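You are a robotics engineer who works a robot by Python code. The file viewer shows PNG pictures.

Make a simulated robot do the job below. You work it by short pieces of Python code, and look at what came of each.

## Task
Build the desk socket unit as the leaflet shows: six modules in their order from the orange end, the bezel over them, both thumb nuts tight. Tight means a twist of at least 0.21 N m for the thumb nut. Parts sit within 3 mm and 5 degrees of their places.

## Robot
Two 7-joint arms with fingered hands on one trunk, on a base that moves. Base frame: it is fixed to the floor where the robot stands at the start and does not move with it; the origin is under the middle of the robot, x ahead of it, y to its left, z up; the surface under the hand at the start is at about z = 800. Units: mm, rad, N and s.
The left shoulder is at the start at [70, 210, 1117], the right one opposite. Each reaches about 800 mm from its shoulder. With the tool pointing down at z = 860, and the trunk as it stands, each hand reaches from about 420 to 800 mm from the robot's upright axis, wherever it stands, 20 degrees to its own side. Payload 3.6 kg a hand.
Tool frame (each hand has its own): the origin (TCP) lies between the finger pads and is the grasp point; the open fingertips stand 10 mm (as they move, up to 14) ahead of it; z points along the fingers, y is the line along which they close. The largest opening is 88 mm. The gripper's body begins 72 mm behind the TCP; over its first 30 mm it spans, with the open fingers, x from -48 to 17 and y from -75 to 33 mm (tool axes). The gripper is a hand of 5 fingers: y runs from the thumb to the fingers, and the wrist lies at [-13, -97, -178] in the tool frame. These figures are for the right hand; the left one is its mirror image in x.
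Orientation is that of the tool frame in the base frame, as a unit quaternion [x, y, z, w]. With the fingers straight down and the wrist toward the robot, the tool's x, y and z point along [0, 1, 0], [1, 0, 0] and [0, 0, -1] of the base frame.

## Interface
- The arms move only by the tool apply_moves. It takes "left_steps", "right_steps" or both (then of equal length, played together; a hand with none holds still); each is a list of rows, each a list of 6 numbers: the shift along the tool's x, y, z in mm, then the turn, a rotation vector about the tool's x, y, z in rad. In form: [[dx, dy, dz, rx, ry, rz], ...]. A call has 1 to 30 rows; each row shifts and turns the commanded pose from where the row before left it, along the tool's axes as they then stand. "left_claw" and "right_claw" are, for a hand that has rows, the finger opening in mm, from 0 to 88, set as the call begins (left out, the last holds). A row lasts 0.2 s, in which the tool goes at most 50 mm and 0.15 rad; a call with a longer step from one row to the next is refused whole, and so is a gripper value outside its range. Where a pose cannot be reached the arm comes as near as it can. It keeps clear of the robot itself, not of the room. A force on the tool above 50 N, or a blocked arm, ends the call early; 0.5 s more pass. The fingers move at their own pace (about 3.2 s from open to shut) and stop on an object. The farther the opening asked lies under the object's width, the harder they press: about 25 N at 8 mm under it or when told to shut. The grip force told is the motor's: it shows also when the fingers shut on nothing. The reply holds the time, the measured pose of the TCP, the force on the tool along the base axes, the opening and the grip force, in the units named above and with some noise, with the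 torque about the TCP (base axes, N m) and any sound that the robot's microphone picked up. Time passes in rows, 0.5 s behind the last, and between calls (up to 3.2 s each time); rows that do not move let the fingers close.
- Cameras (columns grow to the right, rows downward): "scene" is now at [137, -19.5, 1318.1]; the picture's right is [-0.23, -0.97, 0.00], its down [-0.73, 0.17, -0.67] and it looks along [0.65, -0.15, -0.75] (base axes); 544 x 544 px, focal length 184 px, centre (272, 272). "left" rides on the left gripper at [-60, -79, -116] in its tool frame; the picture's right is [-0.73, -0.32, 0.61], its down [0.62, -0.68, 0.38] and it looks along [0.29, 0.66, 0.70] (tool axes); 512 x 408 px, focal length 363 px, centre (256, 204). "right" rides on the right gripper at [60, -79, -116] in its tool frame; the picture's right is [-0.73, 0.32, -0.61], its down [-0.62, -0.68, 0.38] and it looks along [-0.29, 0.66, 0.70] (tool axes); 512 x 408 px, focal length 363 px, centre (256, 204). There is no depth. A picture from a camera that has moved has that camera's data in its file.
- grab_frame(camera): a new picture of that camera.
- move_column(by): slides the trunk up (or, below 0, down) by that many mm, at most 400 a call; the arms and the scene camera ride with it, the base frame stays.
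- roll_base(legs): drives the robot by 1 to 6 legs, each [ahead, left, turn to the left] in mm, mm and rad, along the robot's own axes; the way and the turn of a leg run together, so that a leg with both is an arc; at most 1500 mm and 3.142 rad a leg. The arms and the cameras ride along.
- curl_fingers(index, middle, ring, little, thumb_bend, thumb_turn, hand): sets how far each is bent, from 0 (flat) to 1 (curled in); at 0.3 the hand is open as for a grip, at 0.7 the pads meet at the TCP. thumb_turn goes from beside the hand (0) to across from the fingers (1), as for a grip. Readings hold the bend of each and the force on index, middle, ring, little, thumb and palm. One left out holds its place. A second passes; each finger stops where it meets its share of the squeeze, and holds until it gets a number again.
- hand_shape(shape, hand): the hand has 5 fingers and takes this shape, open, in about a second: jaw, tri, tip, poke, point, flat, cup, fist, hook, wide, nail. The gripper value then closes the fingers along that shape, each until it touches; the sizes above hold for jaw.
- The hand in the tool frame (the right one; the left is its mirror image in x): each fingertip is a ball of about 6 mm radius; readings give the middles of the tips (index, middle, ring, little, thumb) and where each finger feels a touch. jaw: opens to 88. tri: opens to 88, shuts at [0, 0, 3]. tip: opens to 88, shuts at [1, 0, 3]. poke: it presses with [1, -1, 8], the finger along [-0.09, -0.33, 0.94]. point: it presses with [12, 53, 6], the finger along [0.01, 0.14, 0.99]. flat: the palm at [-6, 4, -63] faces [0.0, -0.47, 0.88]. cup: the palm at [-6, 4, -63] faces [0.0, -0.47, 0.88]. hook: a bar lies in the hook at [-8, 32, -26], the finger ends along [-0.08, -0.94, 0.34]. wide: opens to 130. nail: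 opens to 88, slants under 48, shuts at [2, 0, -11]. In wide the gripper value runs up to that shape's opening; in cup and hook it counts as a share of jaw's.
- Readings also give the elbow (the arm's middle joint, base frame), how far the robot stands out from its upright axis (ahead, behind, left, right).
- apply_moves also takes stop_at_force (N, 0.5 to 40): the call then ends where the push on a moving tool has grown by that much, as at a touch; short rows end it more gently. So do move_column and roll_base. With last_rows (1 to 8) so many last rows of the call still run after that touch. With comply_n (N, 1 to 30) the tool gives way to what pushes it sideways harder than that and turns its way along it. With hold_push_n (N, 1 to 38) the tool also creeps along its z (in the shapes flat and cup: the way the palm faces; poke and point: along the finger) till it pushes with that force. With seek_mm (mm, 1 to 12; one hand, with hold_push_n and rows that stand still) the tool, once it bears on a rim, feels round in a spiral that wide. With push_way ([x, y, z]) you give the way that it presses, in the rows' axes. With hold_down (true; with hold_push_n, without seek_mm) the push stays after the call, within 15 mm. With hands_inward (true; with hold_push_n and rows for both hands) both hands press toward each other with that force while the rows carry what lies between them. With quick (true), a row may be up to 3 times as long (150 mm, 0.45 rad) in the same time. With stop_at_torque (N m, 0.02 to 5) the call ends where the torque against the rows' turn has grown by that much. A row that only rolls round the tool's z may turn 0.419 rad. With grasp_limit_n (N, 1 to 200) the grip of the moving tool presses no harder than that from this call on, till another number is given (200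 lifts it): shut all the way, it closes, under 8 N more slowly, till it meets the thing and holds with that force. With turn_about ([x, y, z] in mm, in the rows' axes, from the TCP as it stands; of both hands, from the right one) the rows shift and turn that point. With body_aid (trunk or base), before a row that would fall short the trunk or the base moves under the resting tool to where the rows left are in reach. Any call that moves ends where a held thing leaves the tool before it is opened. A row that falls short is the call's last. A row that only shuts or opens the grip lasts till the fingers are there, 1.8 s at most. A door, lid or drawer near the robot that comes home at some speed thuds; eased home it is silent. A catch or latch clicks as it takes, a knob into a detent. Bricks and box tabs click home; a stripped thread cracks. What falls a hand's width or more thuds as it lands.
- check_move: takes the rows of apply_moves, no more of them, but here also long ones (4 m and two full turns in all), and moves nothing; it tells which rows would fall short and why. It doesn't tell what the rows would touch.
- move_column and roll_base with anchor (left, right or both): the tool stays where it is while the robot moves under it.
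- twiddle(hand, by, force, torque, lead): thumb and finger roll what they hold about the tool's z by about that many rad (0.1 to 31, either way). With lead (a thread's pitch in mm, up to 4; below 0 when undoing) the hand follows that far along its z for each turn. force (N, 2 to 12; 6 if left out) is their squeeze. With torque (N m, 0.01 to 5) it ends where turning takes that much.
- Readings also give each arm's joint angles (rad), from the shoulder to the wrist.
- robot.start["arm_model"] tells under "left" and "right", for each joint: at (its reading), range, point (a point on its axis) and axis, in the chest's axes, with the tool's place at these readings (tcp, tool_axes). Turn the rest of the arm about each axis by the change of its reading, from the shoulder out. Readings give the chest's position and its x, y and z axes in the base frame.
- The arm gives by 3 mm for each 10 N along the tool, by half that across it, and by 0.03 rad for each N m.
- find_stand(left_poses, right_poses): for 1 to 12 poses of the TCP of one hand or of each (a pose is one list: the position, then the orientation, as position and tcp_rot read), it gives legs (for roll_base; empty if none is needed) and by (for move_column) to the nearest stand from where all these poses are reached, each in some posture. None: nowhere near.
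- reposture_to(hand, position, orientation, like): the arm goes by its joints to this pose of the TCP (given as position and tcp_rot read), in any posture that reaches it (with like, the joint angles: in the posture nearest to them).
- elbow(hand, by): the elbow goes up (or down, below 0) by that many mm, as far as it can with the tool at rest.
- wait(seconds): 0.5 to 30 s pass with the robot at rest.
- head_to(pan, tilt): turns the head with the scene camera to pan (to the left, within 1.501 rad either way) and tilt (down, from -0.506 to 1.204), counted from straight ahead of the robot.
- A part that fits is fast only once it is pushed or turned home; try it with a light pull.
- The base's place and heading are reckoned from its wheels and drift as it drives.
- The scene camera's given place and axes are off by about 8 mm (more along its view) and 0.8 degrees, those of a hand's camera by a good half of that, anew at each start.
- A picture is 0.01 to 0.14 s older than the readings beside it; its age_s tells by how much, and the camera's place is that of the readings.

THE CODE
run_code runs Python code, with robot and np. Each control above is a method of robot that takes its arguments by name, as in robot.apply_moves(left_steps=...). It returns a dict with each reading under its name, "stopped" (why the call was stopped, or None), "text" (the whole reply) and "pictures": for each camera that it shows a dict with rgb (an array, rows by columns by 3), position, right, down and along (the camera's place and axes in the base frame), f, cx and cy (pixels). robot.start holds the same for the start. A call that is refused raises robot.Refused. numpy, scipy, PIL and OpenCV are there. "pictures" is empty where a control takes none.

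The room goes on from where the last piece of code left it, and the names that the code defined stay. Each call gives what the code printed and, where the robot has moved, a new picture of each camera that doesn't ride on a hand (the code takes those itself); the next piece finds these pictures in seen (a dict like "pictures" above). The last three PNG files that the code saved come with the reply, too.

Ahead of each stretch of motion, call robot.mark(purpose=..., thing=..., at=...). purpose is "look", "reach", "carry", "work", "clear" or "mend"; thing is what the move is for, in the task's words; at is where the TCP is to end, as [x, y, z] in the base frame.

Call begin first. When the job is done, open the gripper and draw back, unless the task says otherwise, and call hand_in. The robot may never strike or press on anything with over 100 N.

Request:
begin()

```text
The code runs in /workdir/runs/start0.
t: 0.0
left_position: [516.8, 237.2, 1008.9]
left_tcp_rot: [0.707, 0.708, 0.0, 0.0]
left_wrist_force: [-0.1, 0.1, -1.5]
left_wrist_torque: [0.02, -0.01, 0.0]
left_finger_gap: 87.8
left_grip_force: 0.1
left_shape: jaw
left_bend: [0.3, 0.3, 0.3, 0.3, 0.3, 0.97]
left_finger forces: [0.0, 0.0, 0.1, 0.0, 0.1, 0.1]
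left_fingertips: [[-5.1, 49.1, 2.0], [9.9, 49.8, 3.2], [23.9, 49.9, 0.0], [35.8, 48.5, -16.3], [-0.2, -49.8, 1.1]]
left_joint angles: [1.574, 1.094, -1.332, 2.066, 1.155, -1.412, 0.97]
left_elbow: [238.2, 471.2, 1122.5]
right_position: [532.7, -197.6, 1127.5]
right_tcp_rot: [0.708, 0.707, 0.0, -0.002]
right_wrist_force: [0.2, -0.6, -0.4]
right_wrist_torque: [0.0, -0.04, 0.01]
right_finger_gap: 87.9
right_grip_force: 0.1
right_shape: jaw
right_bend: [0.3, 0.3, 0.3, 0.3, 0.3, 0.97]
right_finger forces: [0.0, 0.0, 0.1, 0.0, 0.0, 0.0]
right_fingertips: [[4.9, 48.9, 1.8], [-8.7, 50.2, 3.0], [-22.9, 50.3, 0.3], [-37.1, 47.8, -16.0], [-0.6, -49.7, 0.9]]
right_joint angles: [2.149, 0.885, -1.693, 1.836, -1.66, 1.412, -2.178]
right_elbow: [255.5, -431.2, 1231.3]
trunk travel left (down, up): [-653.0, 287.0]
robot x, y, heading: [1.9, -3.2, 0.004]
stands out: [597.0, 267.0, 539.0, 497.0]
chest position: [2.8, -1.1, 1117.0]
chest axes: [[1.0, 0.0, -0.0027], [0.0, 1.0, -0.0002], [0.0027, 0.0002, 1.0]]
head pan, tilt: [-0.232, 0.84]
at 0 s; pictures: scene
```

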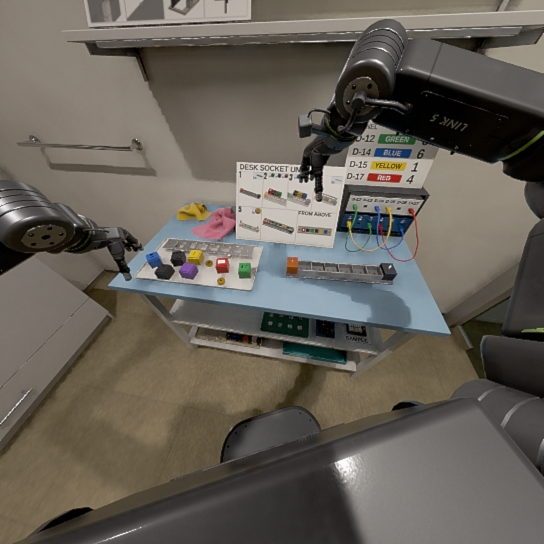

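```python
from PIL import Image
import cv2, json
print(robot.start.keys())
print(robot.start['arm_model'])
def save(p,name,scale=1,crop=None):
    im=Image.fromarray(np.asarray(p['rgb']).astype(np.uint8))
    if crop: im=im.crop(crop)
    if scale!=1: im=im.resize((int(im.width*scale),int(im.height*scale)),Image.LANCZOS)
    im.save(name)
P={}
for c in ['scene','left','right']:
    r=robot.grab_frame(camera=c)
    P[c]=r['pictures'][c]
    print({k:v for k,v in P[c].items() if k!='rgb'})
save(P['scene'],'s.png',4,(110,130,440,330))
save(P['left'],'l.png',2)
save(P['right'],'r.png',2)
```

```text
dict_keys(['stopped', 'text', 't', 'left_position', 'left_tcp_rot', 'left_wrist_force', 'left_wrist_torque', 'left_finger_gap', 'left_grip_force', 'left_shape', 'left_bend', 'left_finger forces', 'left_fingertips', 'left_joint angles', 'left_elbow', 'right_position', 'right_tcp_rot', 'right_wrist_force', 'right_wrist_torque', 'right_finger_gap', 'right_grip_force', 'right_shape', 'right_bend', 'right_finger forces', 'right_fingertips', 'right_joint angles', 'right_elbow', 'trunk travel left (down, up)', 'robot x, y, heading', 'stands out', 'chest position', 'chest axes', 'head pan, tilt', 'pictures', 'arm_model'])
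{'left': {'at': [1.57429, 1.0938, -1.33186, 2.0663, 1.15506, -1.41197, 0.97128], 'range': [[-1.15192, 2.96706], [-0.40143, 2.56563], [-2.56563, 2.56563], [0.03491, 2.51327], [-2.86234, 2.86234], [-1.41372, 1.41372], [-3.00197, 3.00197]], 'point': [[67.0, 142.2, 0.4], [67.0, 210.1, 0.4], [109.2, 291.9, 0.6], [232.9, 469.6, 8.3], [306.9, 410.3, 31.5], [413.8, 248.9, 73.3], [447.1, 248.9, 29.6]], 'axis': [[0.0, -1.0, -0.0002], [-0.0063, -0.0002, 1.0], [-0.4591, -0.8884, -0.003], [0.2163, -0.1085, -0.9703], [-0.5397, 0.8149, -0.2115], [-0.657, -0.5647, -0.4995], [-0.6051, -0.0002, 0.7961]], 'slides': [False, False, False, False, False, False, False], 'tcp': [511.4, 236.3, -104.1], 'tool_axes': [[-0.0005, 1.0, -0.0002], [1.0, 0.0005, 0.0042], [0.0042, -0.0002, -1.0]]}, 'right': {'at': [2.1485, 0.88436, -1.69332, 1.83591, -1.65963, 1.41249, -2.17887], 'range': [[-1.15192, 2.96706], [-0.40143, 2.56563], [-2.56563, 2.56563], [0.03491, 2.51327], [-2.86234, 2.86234], [-1.41372, 1.41372], [-3.00197, 3.00197]], 'point': [[67.0, -142.6, 0.3], [67.0, -210.5, 0.3], [115.8, -281.7, 32.3], [250.2, -429.5, 116.1], [321.3, -371.0, 148.5], [429.3, -210.6, 191.5], [462.6, -210.6, 147.7]], 'axis': [[0.0, -1.0, -0.0002], [0.5483, 0.0001, -0.8363], [0.53, -0.7736, 0.3474], [-0.4652, 0.0773, 0.8818], [0.5454, 0.8097, 0.2168], [-0.6532, 0.5726, -0.4954], [0.6047, 0.0006, -0.7965]], 'slides': [False, False, False, False, False, False, False], 'tcp': [526.9, -197.9, 14.0], 'tool_axes': [[0.0009, 1.0, 0.0014], [1.0, -0.0009, 0.0036], [0.0036, 0.0014, -1.0]]}}
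{'position': array([ 137. ,  -19.5, 1318.1]), 'right': array([-2.305e-01, -9.731e-01,  8.000e-04]), 'down': array([-0.7258,  0.1714, -0.6662]), 'along': array([ 0.6481, -0.1542, -0.7458]), 'f': 183.5, 'cx': 272.0, 'cy': 272.0, 'age_s': 0.103}
{'position': array([ 437.7,  176.2, 1126.4]), 'right': array([-0.3235, -0.7264, -0.6065]), 'down': array([-0.6815,  0.6235, -0.3832]), 'along': array([ 0.6565,  0.2893, -0.6967]), 'f': 363.3, 'cx': 256.0, 'cy': 204.0, 'age_s': 0.122}
{'position': array([ 453.9, -139. , 1245.2]), 'right': array([ 0.3235, -0.727 ,  0.6057]), 'down': array([-0.6813, -0.6231, -0.3841]), 'along': array([ 0.6565, -0.2885, -0.6969]), 'f': 363.3, 'cx': 256.0, 'cy': 204.0, 'age_s': 0.111}
at 0 s; pictures: s.png, l.png, r.png
```

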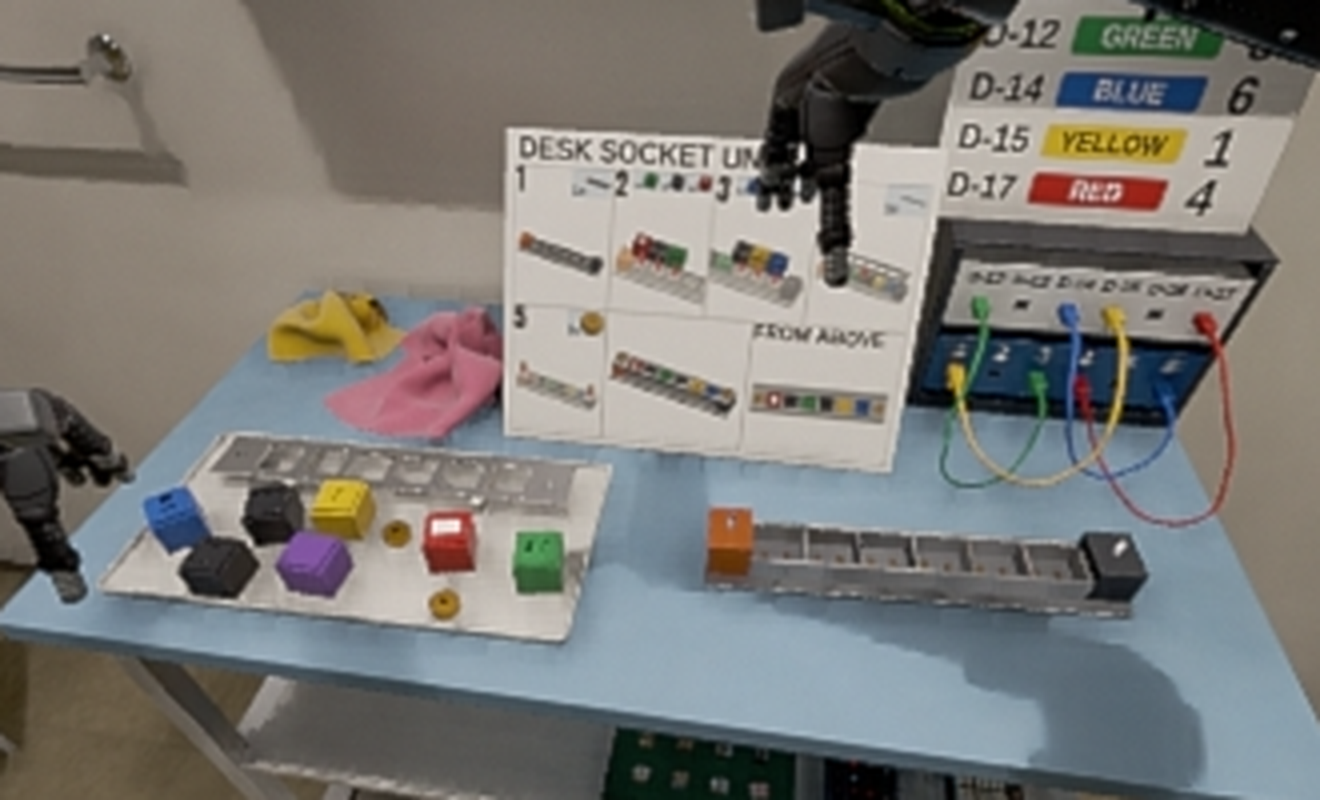

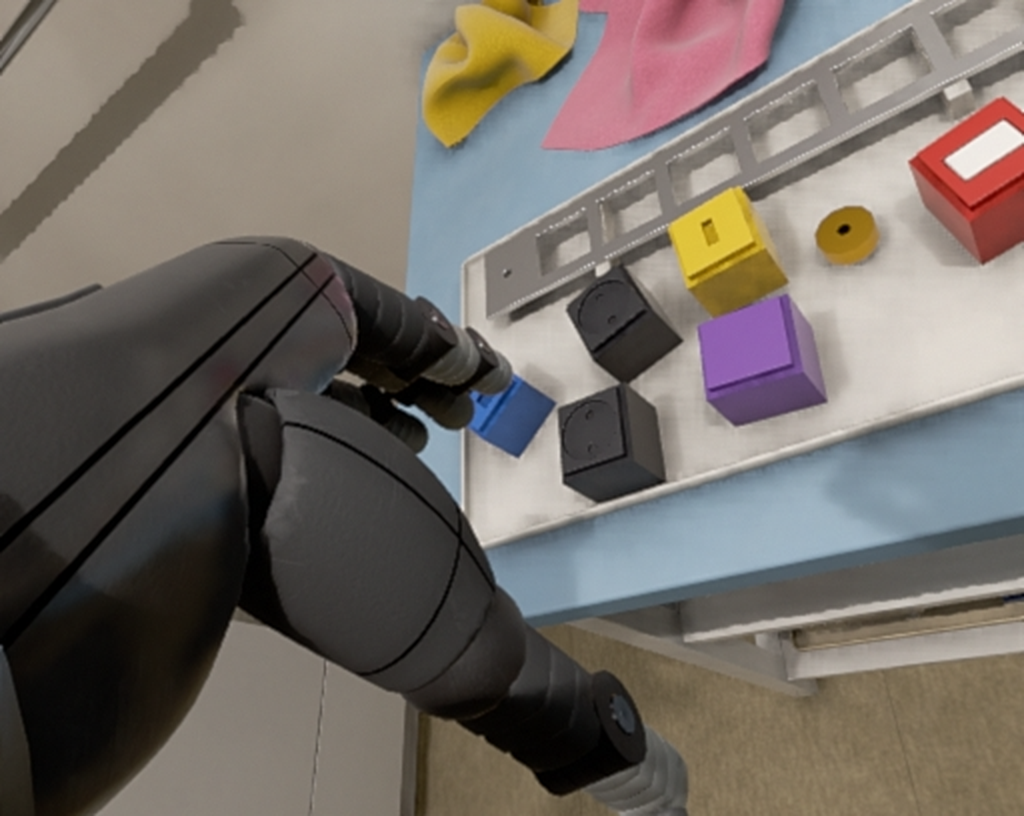

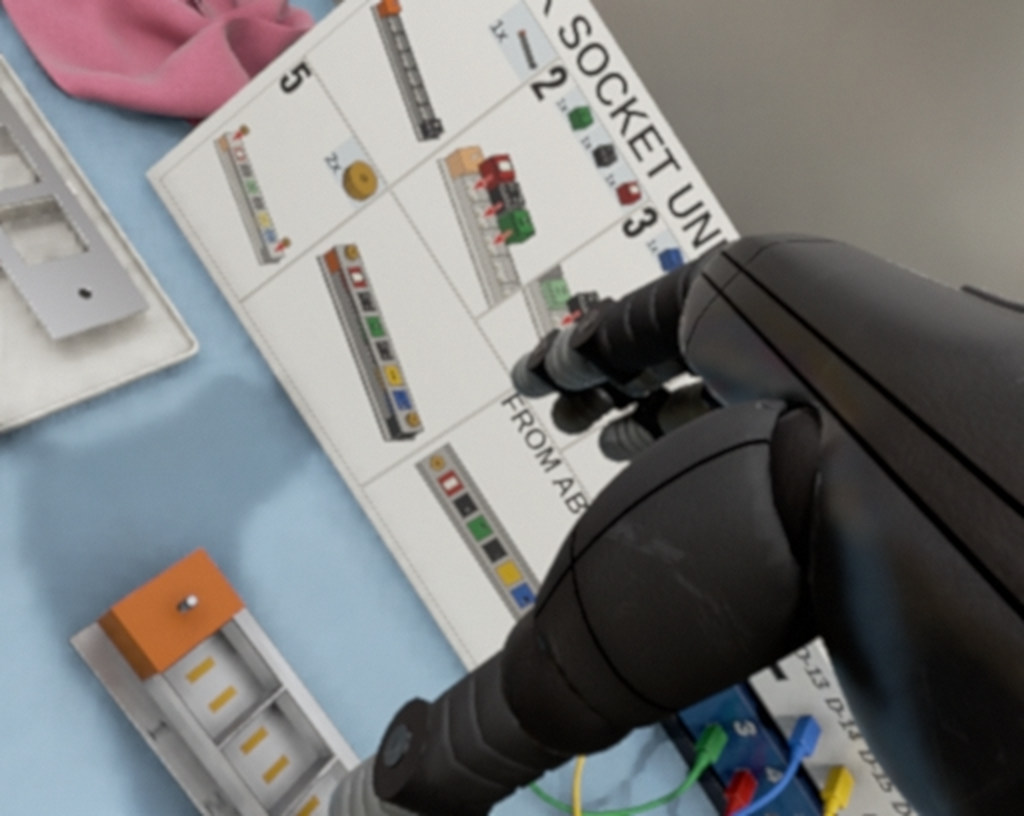

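```python
def avg(c,n=8):
    fr=[robot.grab_frame(camera=c)['pictures'][c] for _ in range(n)]
    p=dict(fr[-1]); p['rgb']=np.mean([f['rgb'].astype(float) for f in fr],0)
    for k in ['position','right','down','along']:
        p[k]=np.mean([f[k] for f in fr],0)
    return p
P0={c:avg(c) for c in ['scene','left','right']}
r=robot.grab_frame(camera='right'); print(r['text'])
save(P0['right'],'r.png',5,(90,0,370,320))
save(P0['left'],'l.png',4,(220,0,512,280))
save(P0['scene'],'s.png',8,(225,150,405,300))
```

```text
taken
at 0 s; pictures: r.png, l.png, s.png
```

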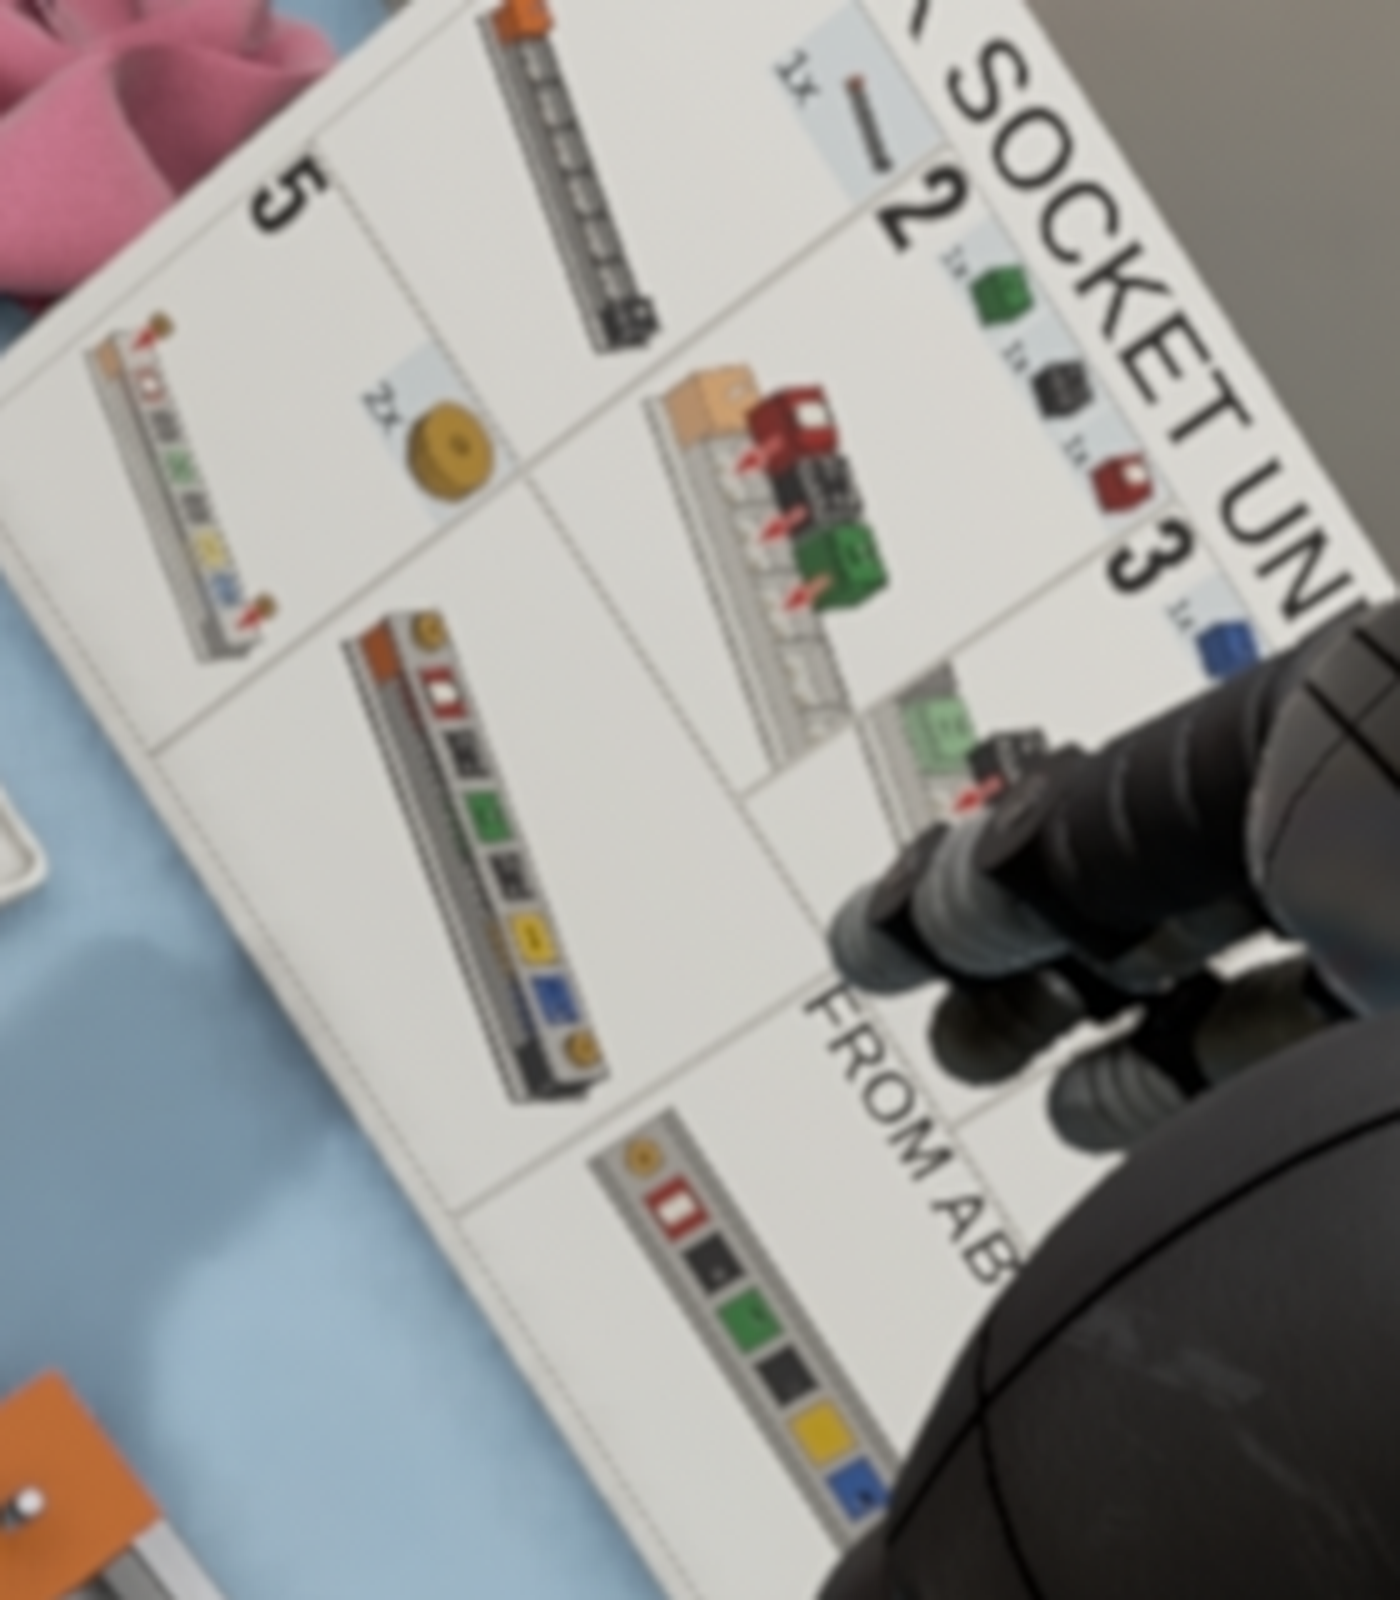

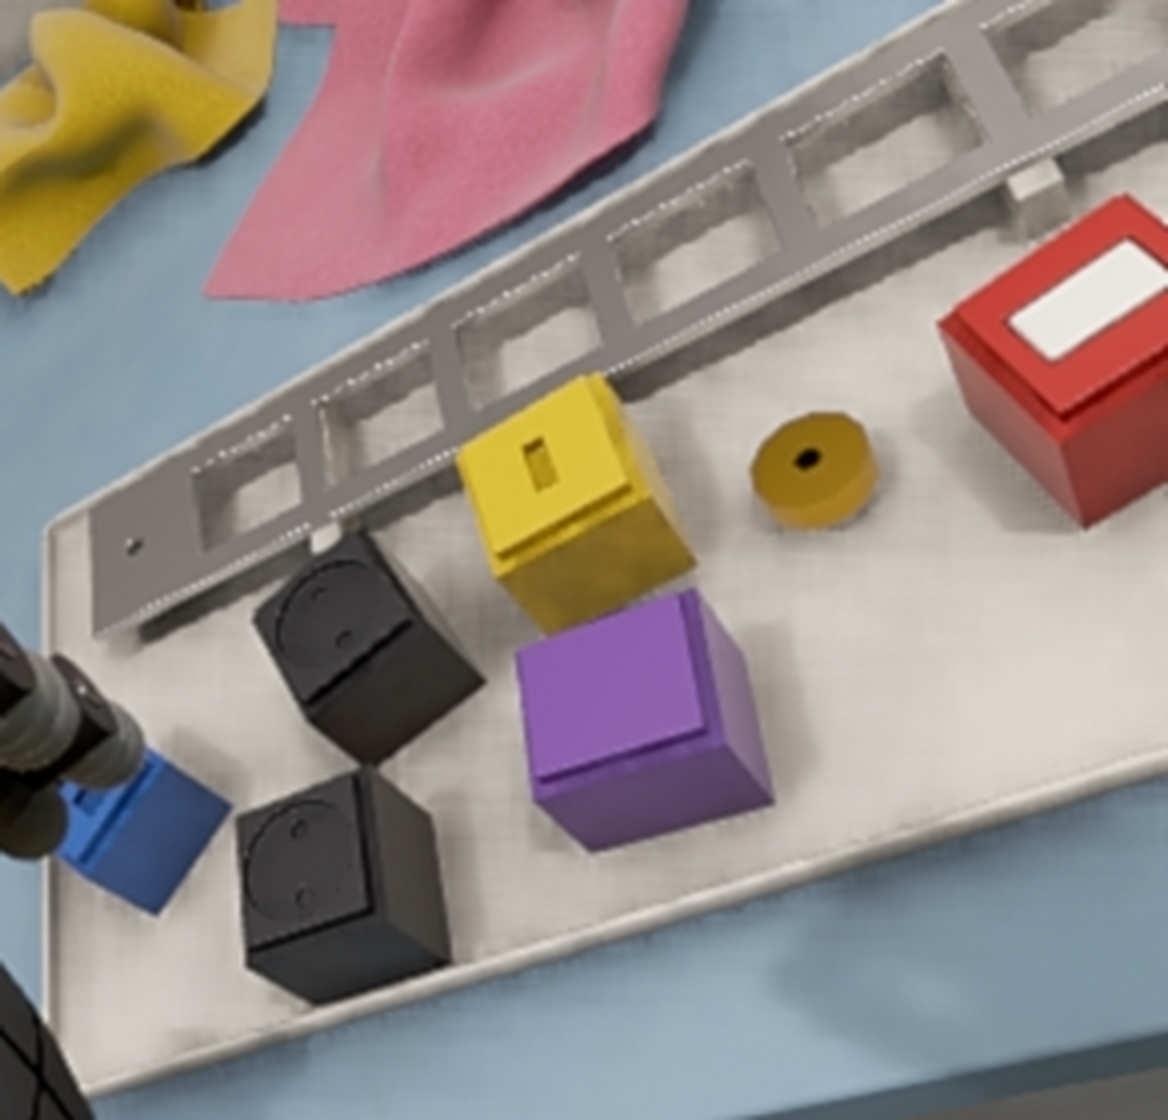

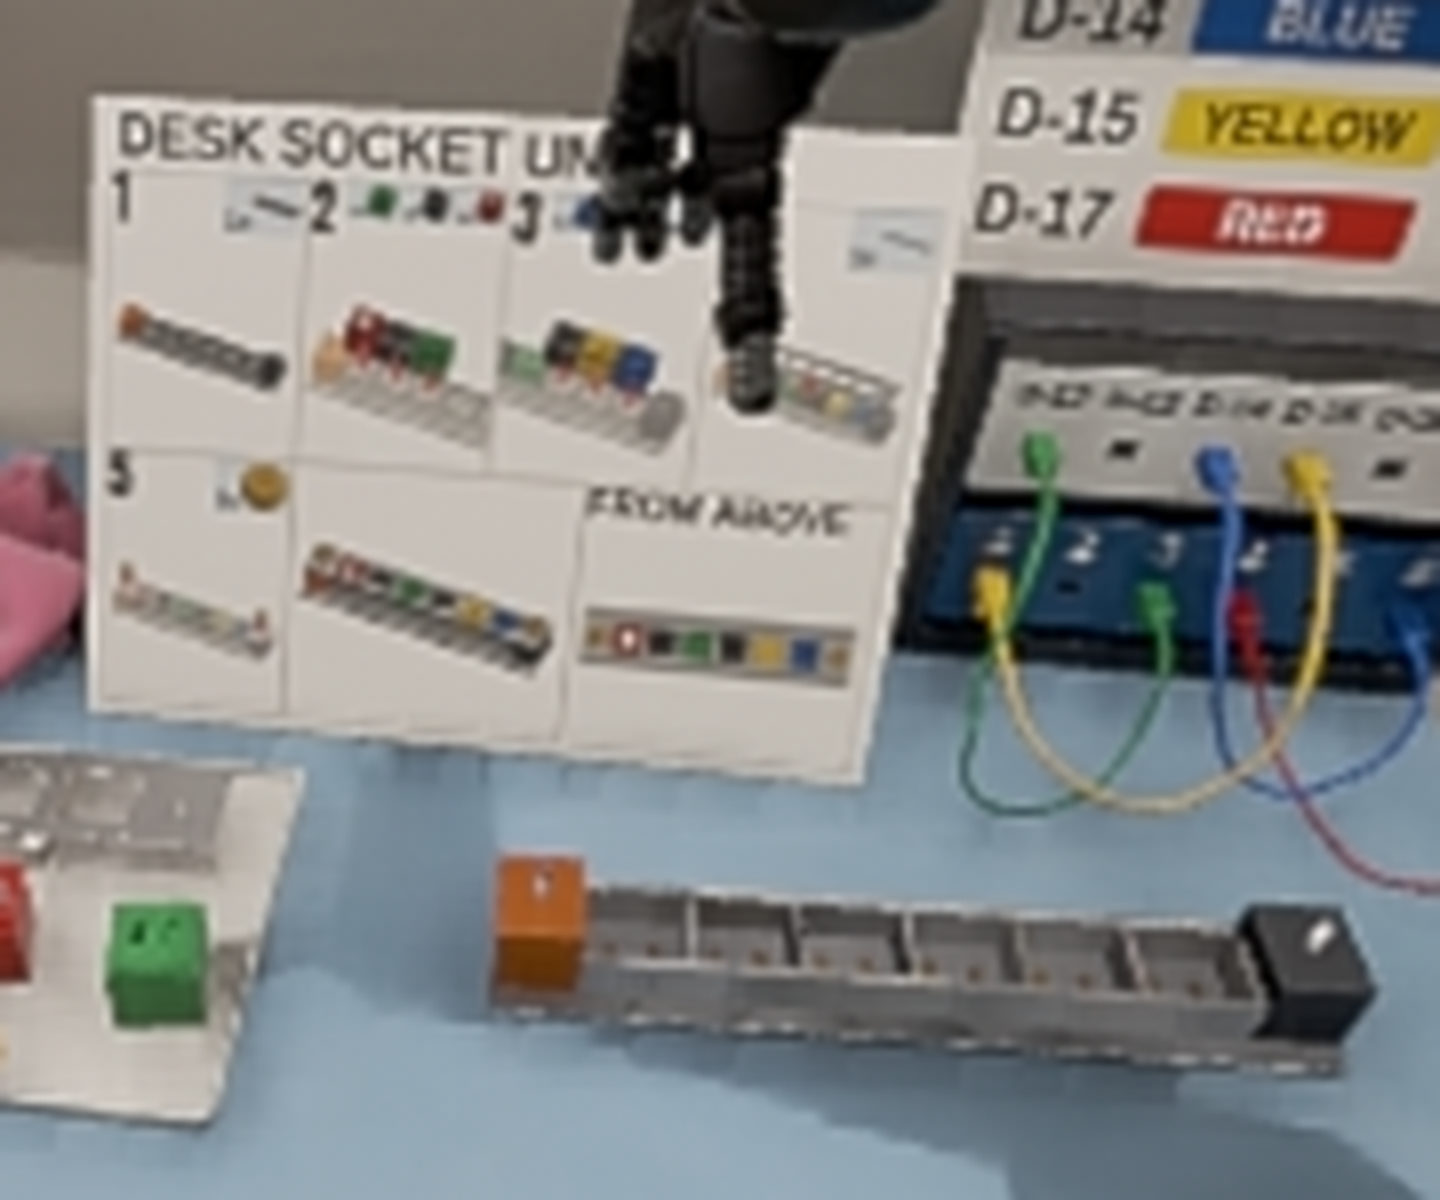

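```python
from scipy.spatial.transform import Rotation as Rot
from PIL import ImageDraw
def ray(p,u,v):
    d=np.array(p['along'])+np.array(p['right'])*(u-p['cx'])/p['f']+np.array(p['down'])*(v-p['cy'])/p['f']
    return d/np.linalg.norm(d)
def unproj(p,u,v,z):
    d=ray(p,u,v); o=np.array(p['position']); return o+d*(z-o[2])/d[2]
def proj(p,X):
    X=np.asarray(X,float)-np.array(p['position'])
    w=X@np.array(p['along'])
    return np.stack([p['cx']+p['f']*(X@np.array(p['right']))/w, p['cy']+p['f']*(X@np.array(p['down']))/w],-1)
def tri(obs):
    A=np.zeros((3,3));b=np.zeros(3)
    for p,u,v in obs:
        d=ray(p,u,v);M=np.eye(3)-np.outer(d,d);A+=M;b+=M@np.array(p['position'])
    X=np.linalg.solve(A,b)
    return X,[np.round(proj(p,X)-[u,v],2) for p,u,v in obs]
def topdown(p,z,xr,yr,s,name=None,grid=20):
    # image: up = +x, right = -y
    W=int((yr[1]-yr[0])*s);H=int((xr[1]-xr[0])*s)
    yy=yr[1]-(np.arange(W)+.5)/s; xx=xr[1]-(np.arange(H)+.5)/s
    Y,X=np.meshgrid(yy,xx)
    uv=proj(p,np.stack([X,Y,np.full_like(X,z)],-1)).astype(np.float32)-0.5
    im=cv2.remap(np.asarray(p['rgb']).astype(np.float32),uv[...,0],uv[...,1],cv2.INTER_CUBIC)
    im=Image.fromarray(np.clip(im,0,255).astype(np.uint8))
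    if grid:
        d=ImageDraw.Draw(im,'RGBA')
        for x in range(int(np.ceil(xr[0]/grid)*grid),int(xr[1]),grid):
            d.line([(0,(xr[1]-x)*s),(W,(xr[1]-x)*s)],fill=(255,0,255,60)); d.text((2,(xr[1]-x)*s),str(x),fill=(255,0,0,255))
        for y in range(int(np.ceil(yr[0]/grid)*grid),int(yr[1]),grid):
            d.line([((yr[1]-y)*s,0),((yr[1]-y)*s,H)],fill=(255,0,255,60)); d.text(((yr[1]-y)*s+2,2),str(y),fill=(255,0,0,255))
    if name: im.save(name)
    return im
S,L,R_=P0['scene'],P0['left'],P0['right']
print(tri([(S,110+397/4,130+531/4),(L,220+807/4,459/4)]))
print(tri([(S,225+541/8,150+880/8),(R_,90+30/5,1501/5)]))
print(tri([(S,225+303/8,150+768/8),(R_,90+46/5,870/5)]))
print(tri([(S,110+222/4,130+434/4),(L,220+46/4,528/4)]))
print(tri([(S,110+102/4,130+590/4),(L,220+50/4,1100/4)]))
topdown(S,800,(400,850),(-560,420),1.5,'s.png',50)
topdown(L,838,(450,780),(0,380),3.5,'l.png')
topdown(R_,838,(480,780),(-320,80),3.5,'r.png')
```

```text
(array([687.84663319, 103.71406842, 802.75708737]), [array([-0.07,  0.27]), array([-0.2 , -1.05])])
(array([ 570.66199971, -191.54134396,  865.62275134]), [array([-1.54, -0.18]), array([3.05, 4.72])])
(array([ 700.52249994, -110.44835891,  840.59925896]), [array([-1.3 , -0.57]), array([1.65, 4.64])])
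(array([907.76873712, 300.25509722, 791.42751101]), [array([0.01, 0.03]), array([-0.03, -0.07])])
(array([693.27344107, 386.21326434, 783.42421409]), [array([-1.36,  0.29]), array([ 2.35, -2.46])])
at 0 s; pictures: s.png, l.png, r.png
```

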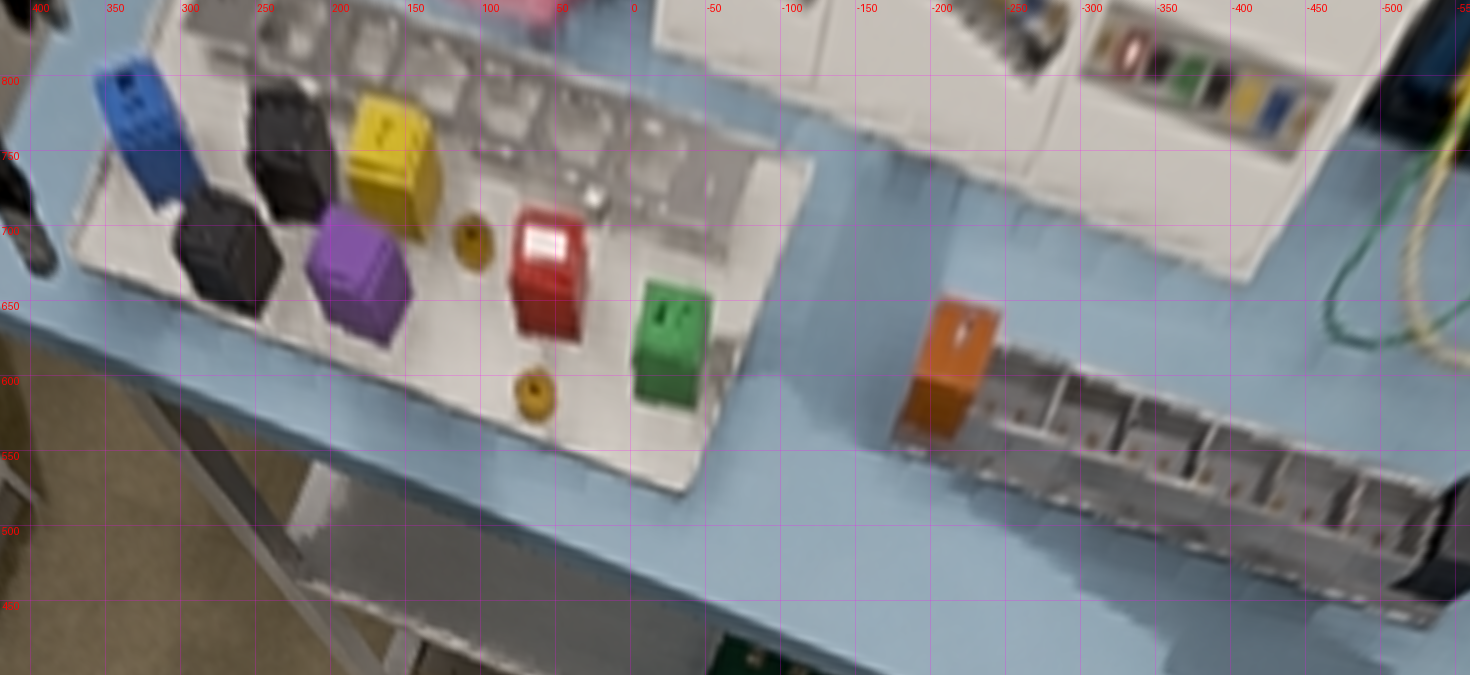

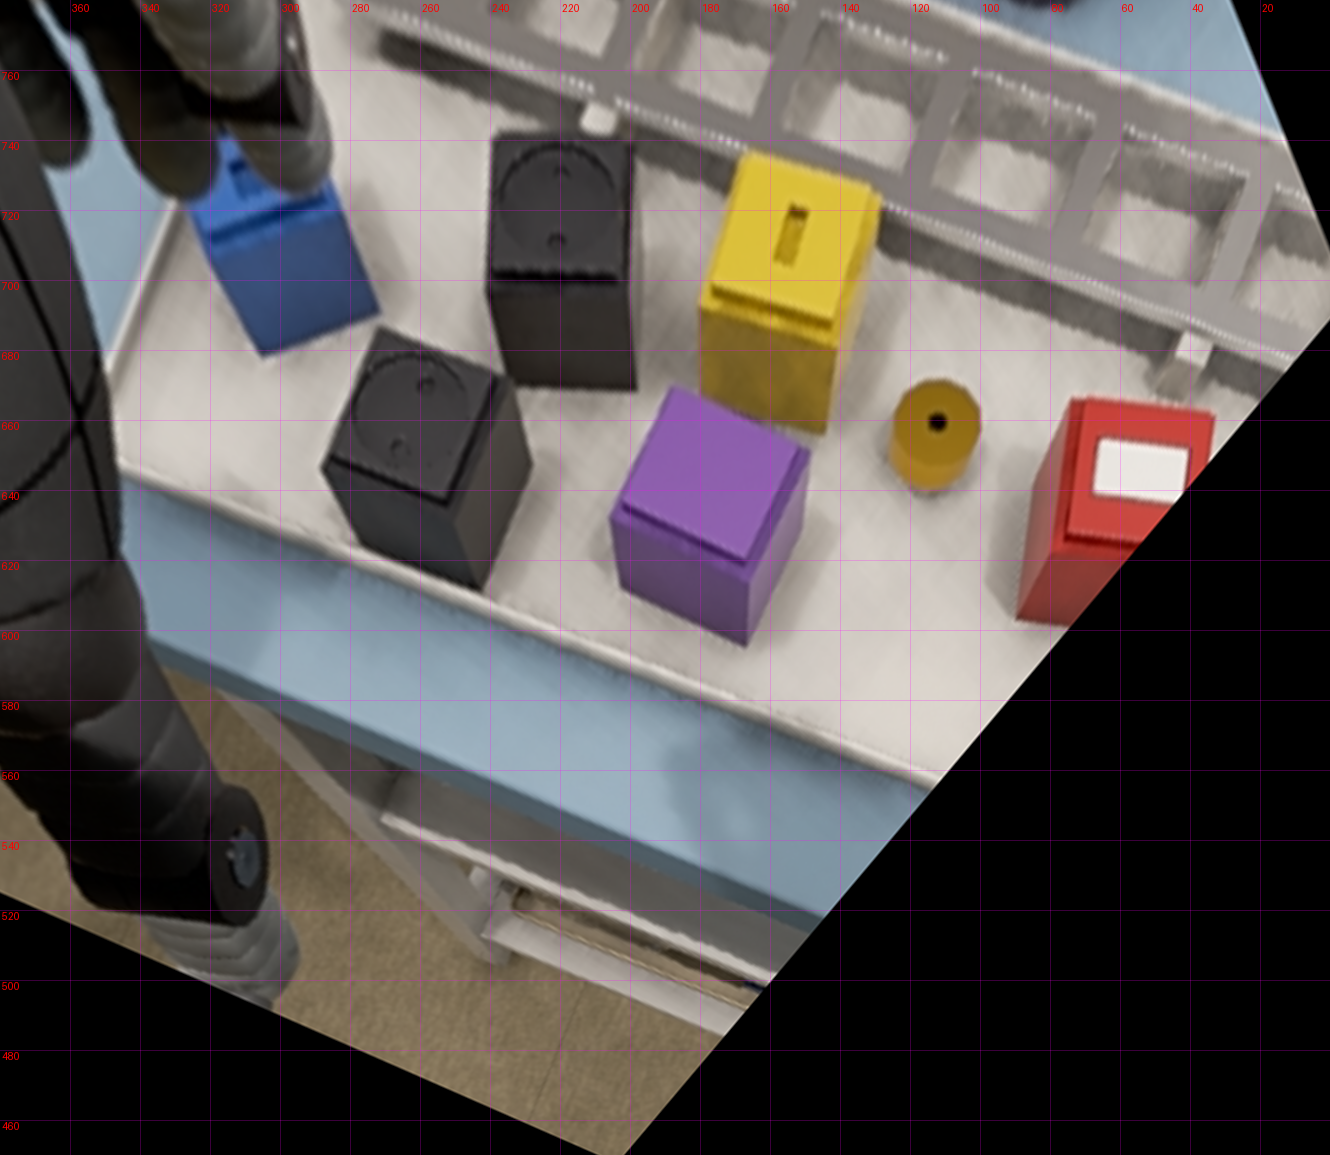

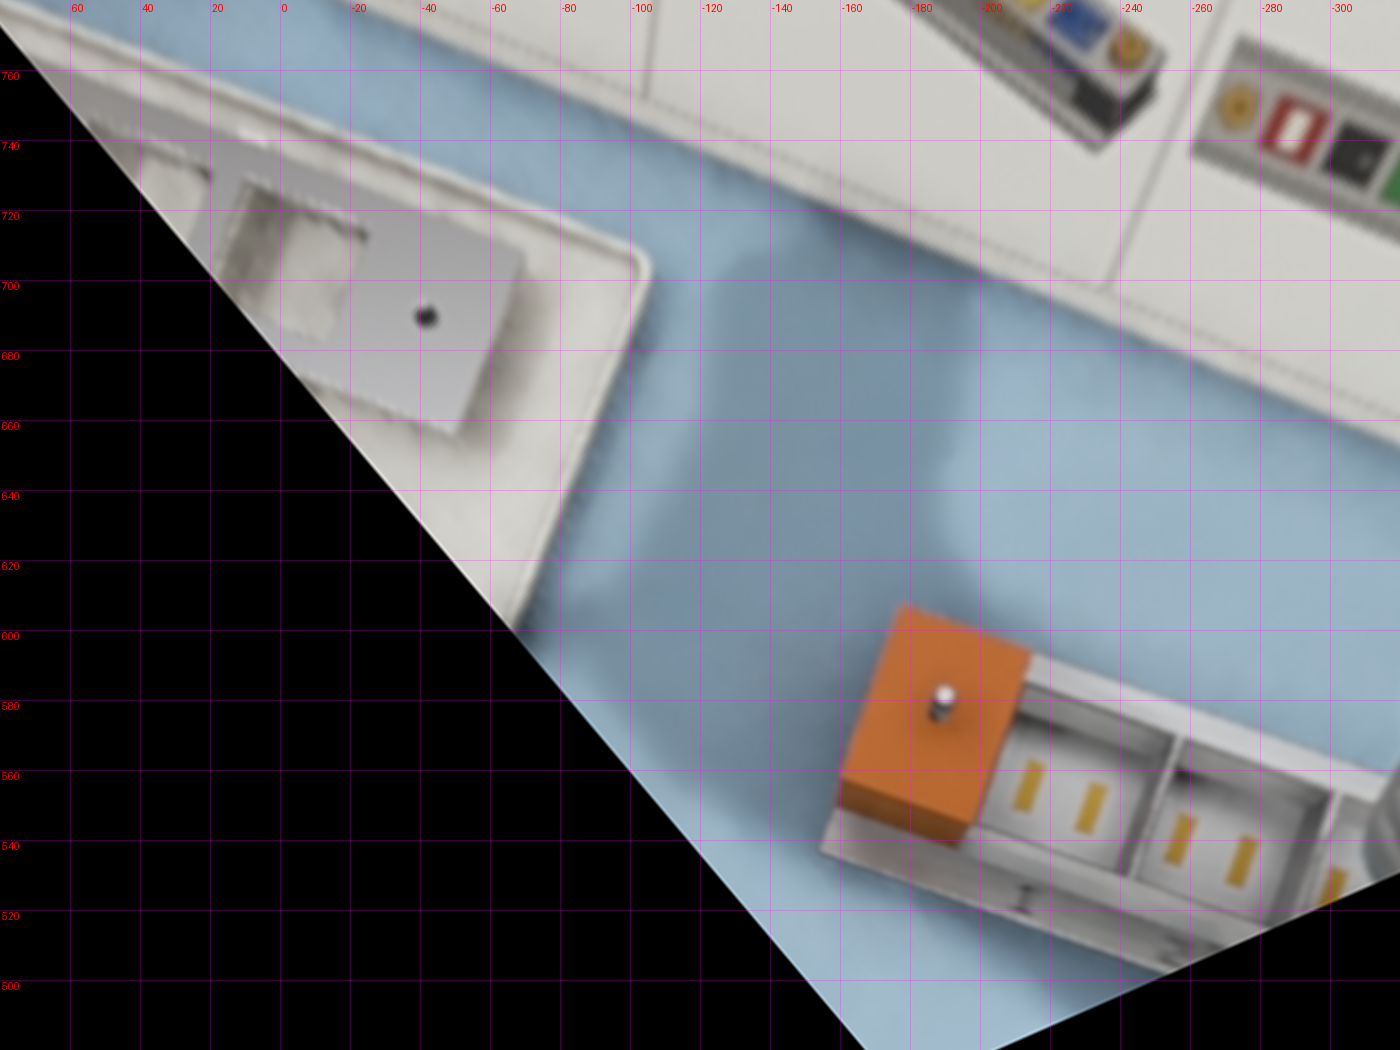

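```python
im=R_['rgb'].astype(np.float32)
def warpquad(im,q,W,H):
    M=cv2.getPerspectiveTransform(np.float32([[0,0],[W,0],[W,H],[0,H]]),np.float32(q)-0.5)
    return cv2.warpPerspective(im,M,(W,H),flags=cv2.INTER_CUBIC|cv2.WARP_INVERSE_MAP)
R32=avg('right',30)
im=R32['rgb'].astype(np.float32)
# deconvolve a bit
from scipy.ndimage import gaussian_filter
def rl(im,s,n):
    e=im.copy()+1
    for i in range(n):
        e*=gaussian_filter((im+1)/gaussian_filter(e,(s,s,0)),(s,s,0))
    return e
d=rl(im,0.9,25)
def rotcrop(im,c,ang,w,h,s):
    a=np.radians(ang);u=np.array([np.cos(a),np.sin(a)]);v=np.array([-u[1],u[0]]);c=np.array(c)
    q=[c-u*w/2-v*h/2,c+u*w/2-v*h/2,c+u*w/2+v*h/2,c-u*w/2+v*h/2]
    return np.clip(warpquad(im,q,int(w*s),int(h*s)),0,255).astype(np.uint8)
a=rotcrop(d,(242,268),57,110,36,13)
b=rotcrop(d,(186,172),70,110,36,13)
Image.fromarray(np.vstack([a,b])).save('a.png')
Image.fromarray(rotcrop(d,(280,110),57,130,110,10)).save('b.png')
Image.fromarray(rotcrop(d,(105,340),0,160,140,8)).save('c.png')
```

```text
at 0 s; pictures: a.png, b.png, c.png
```

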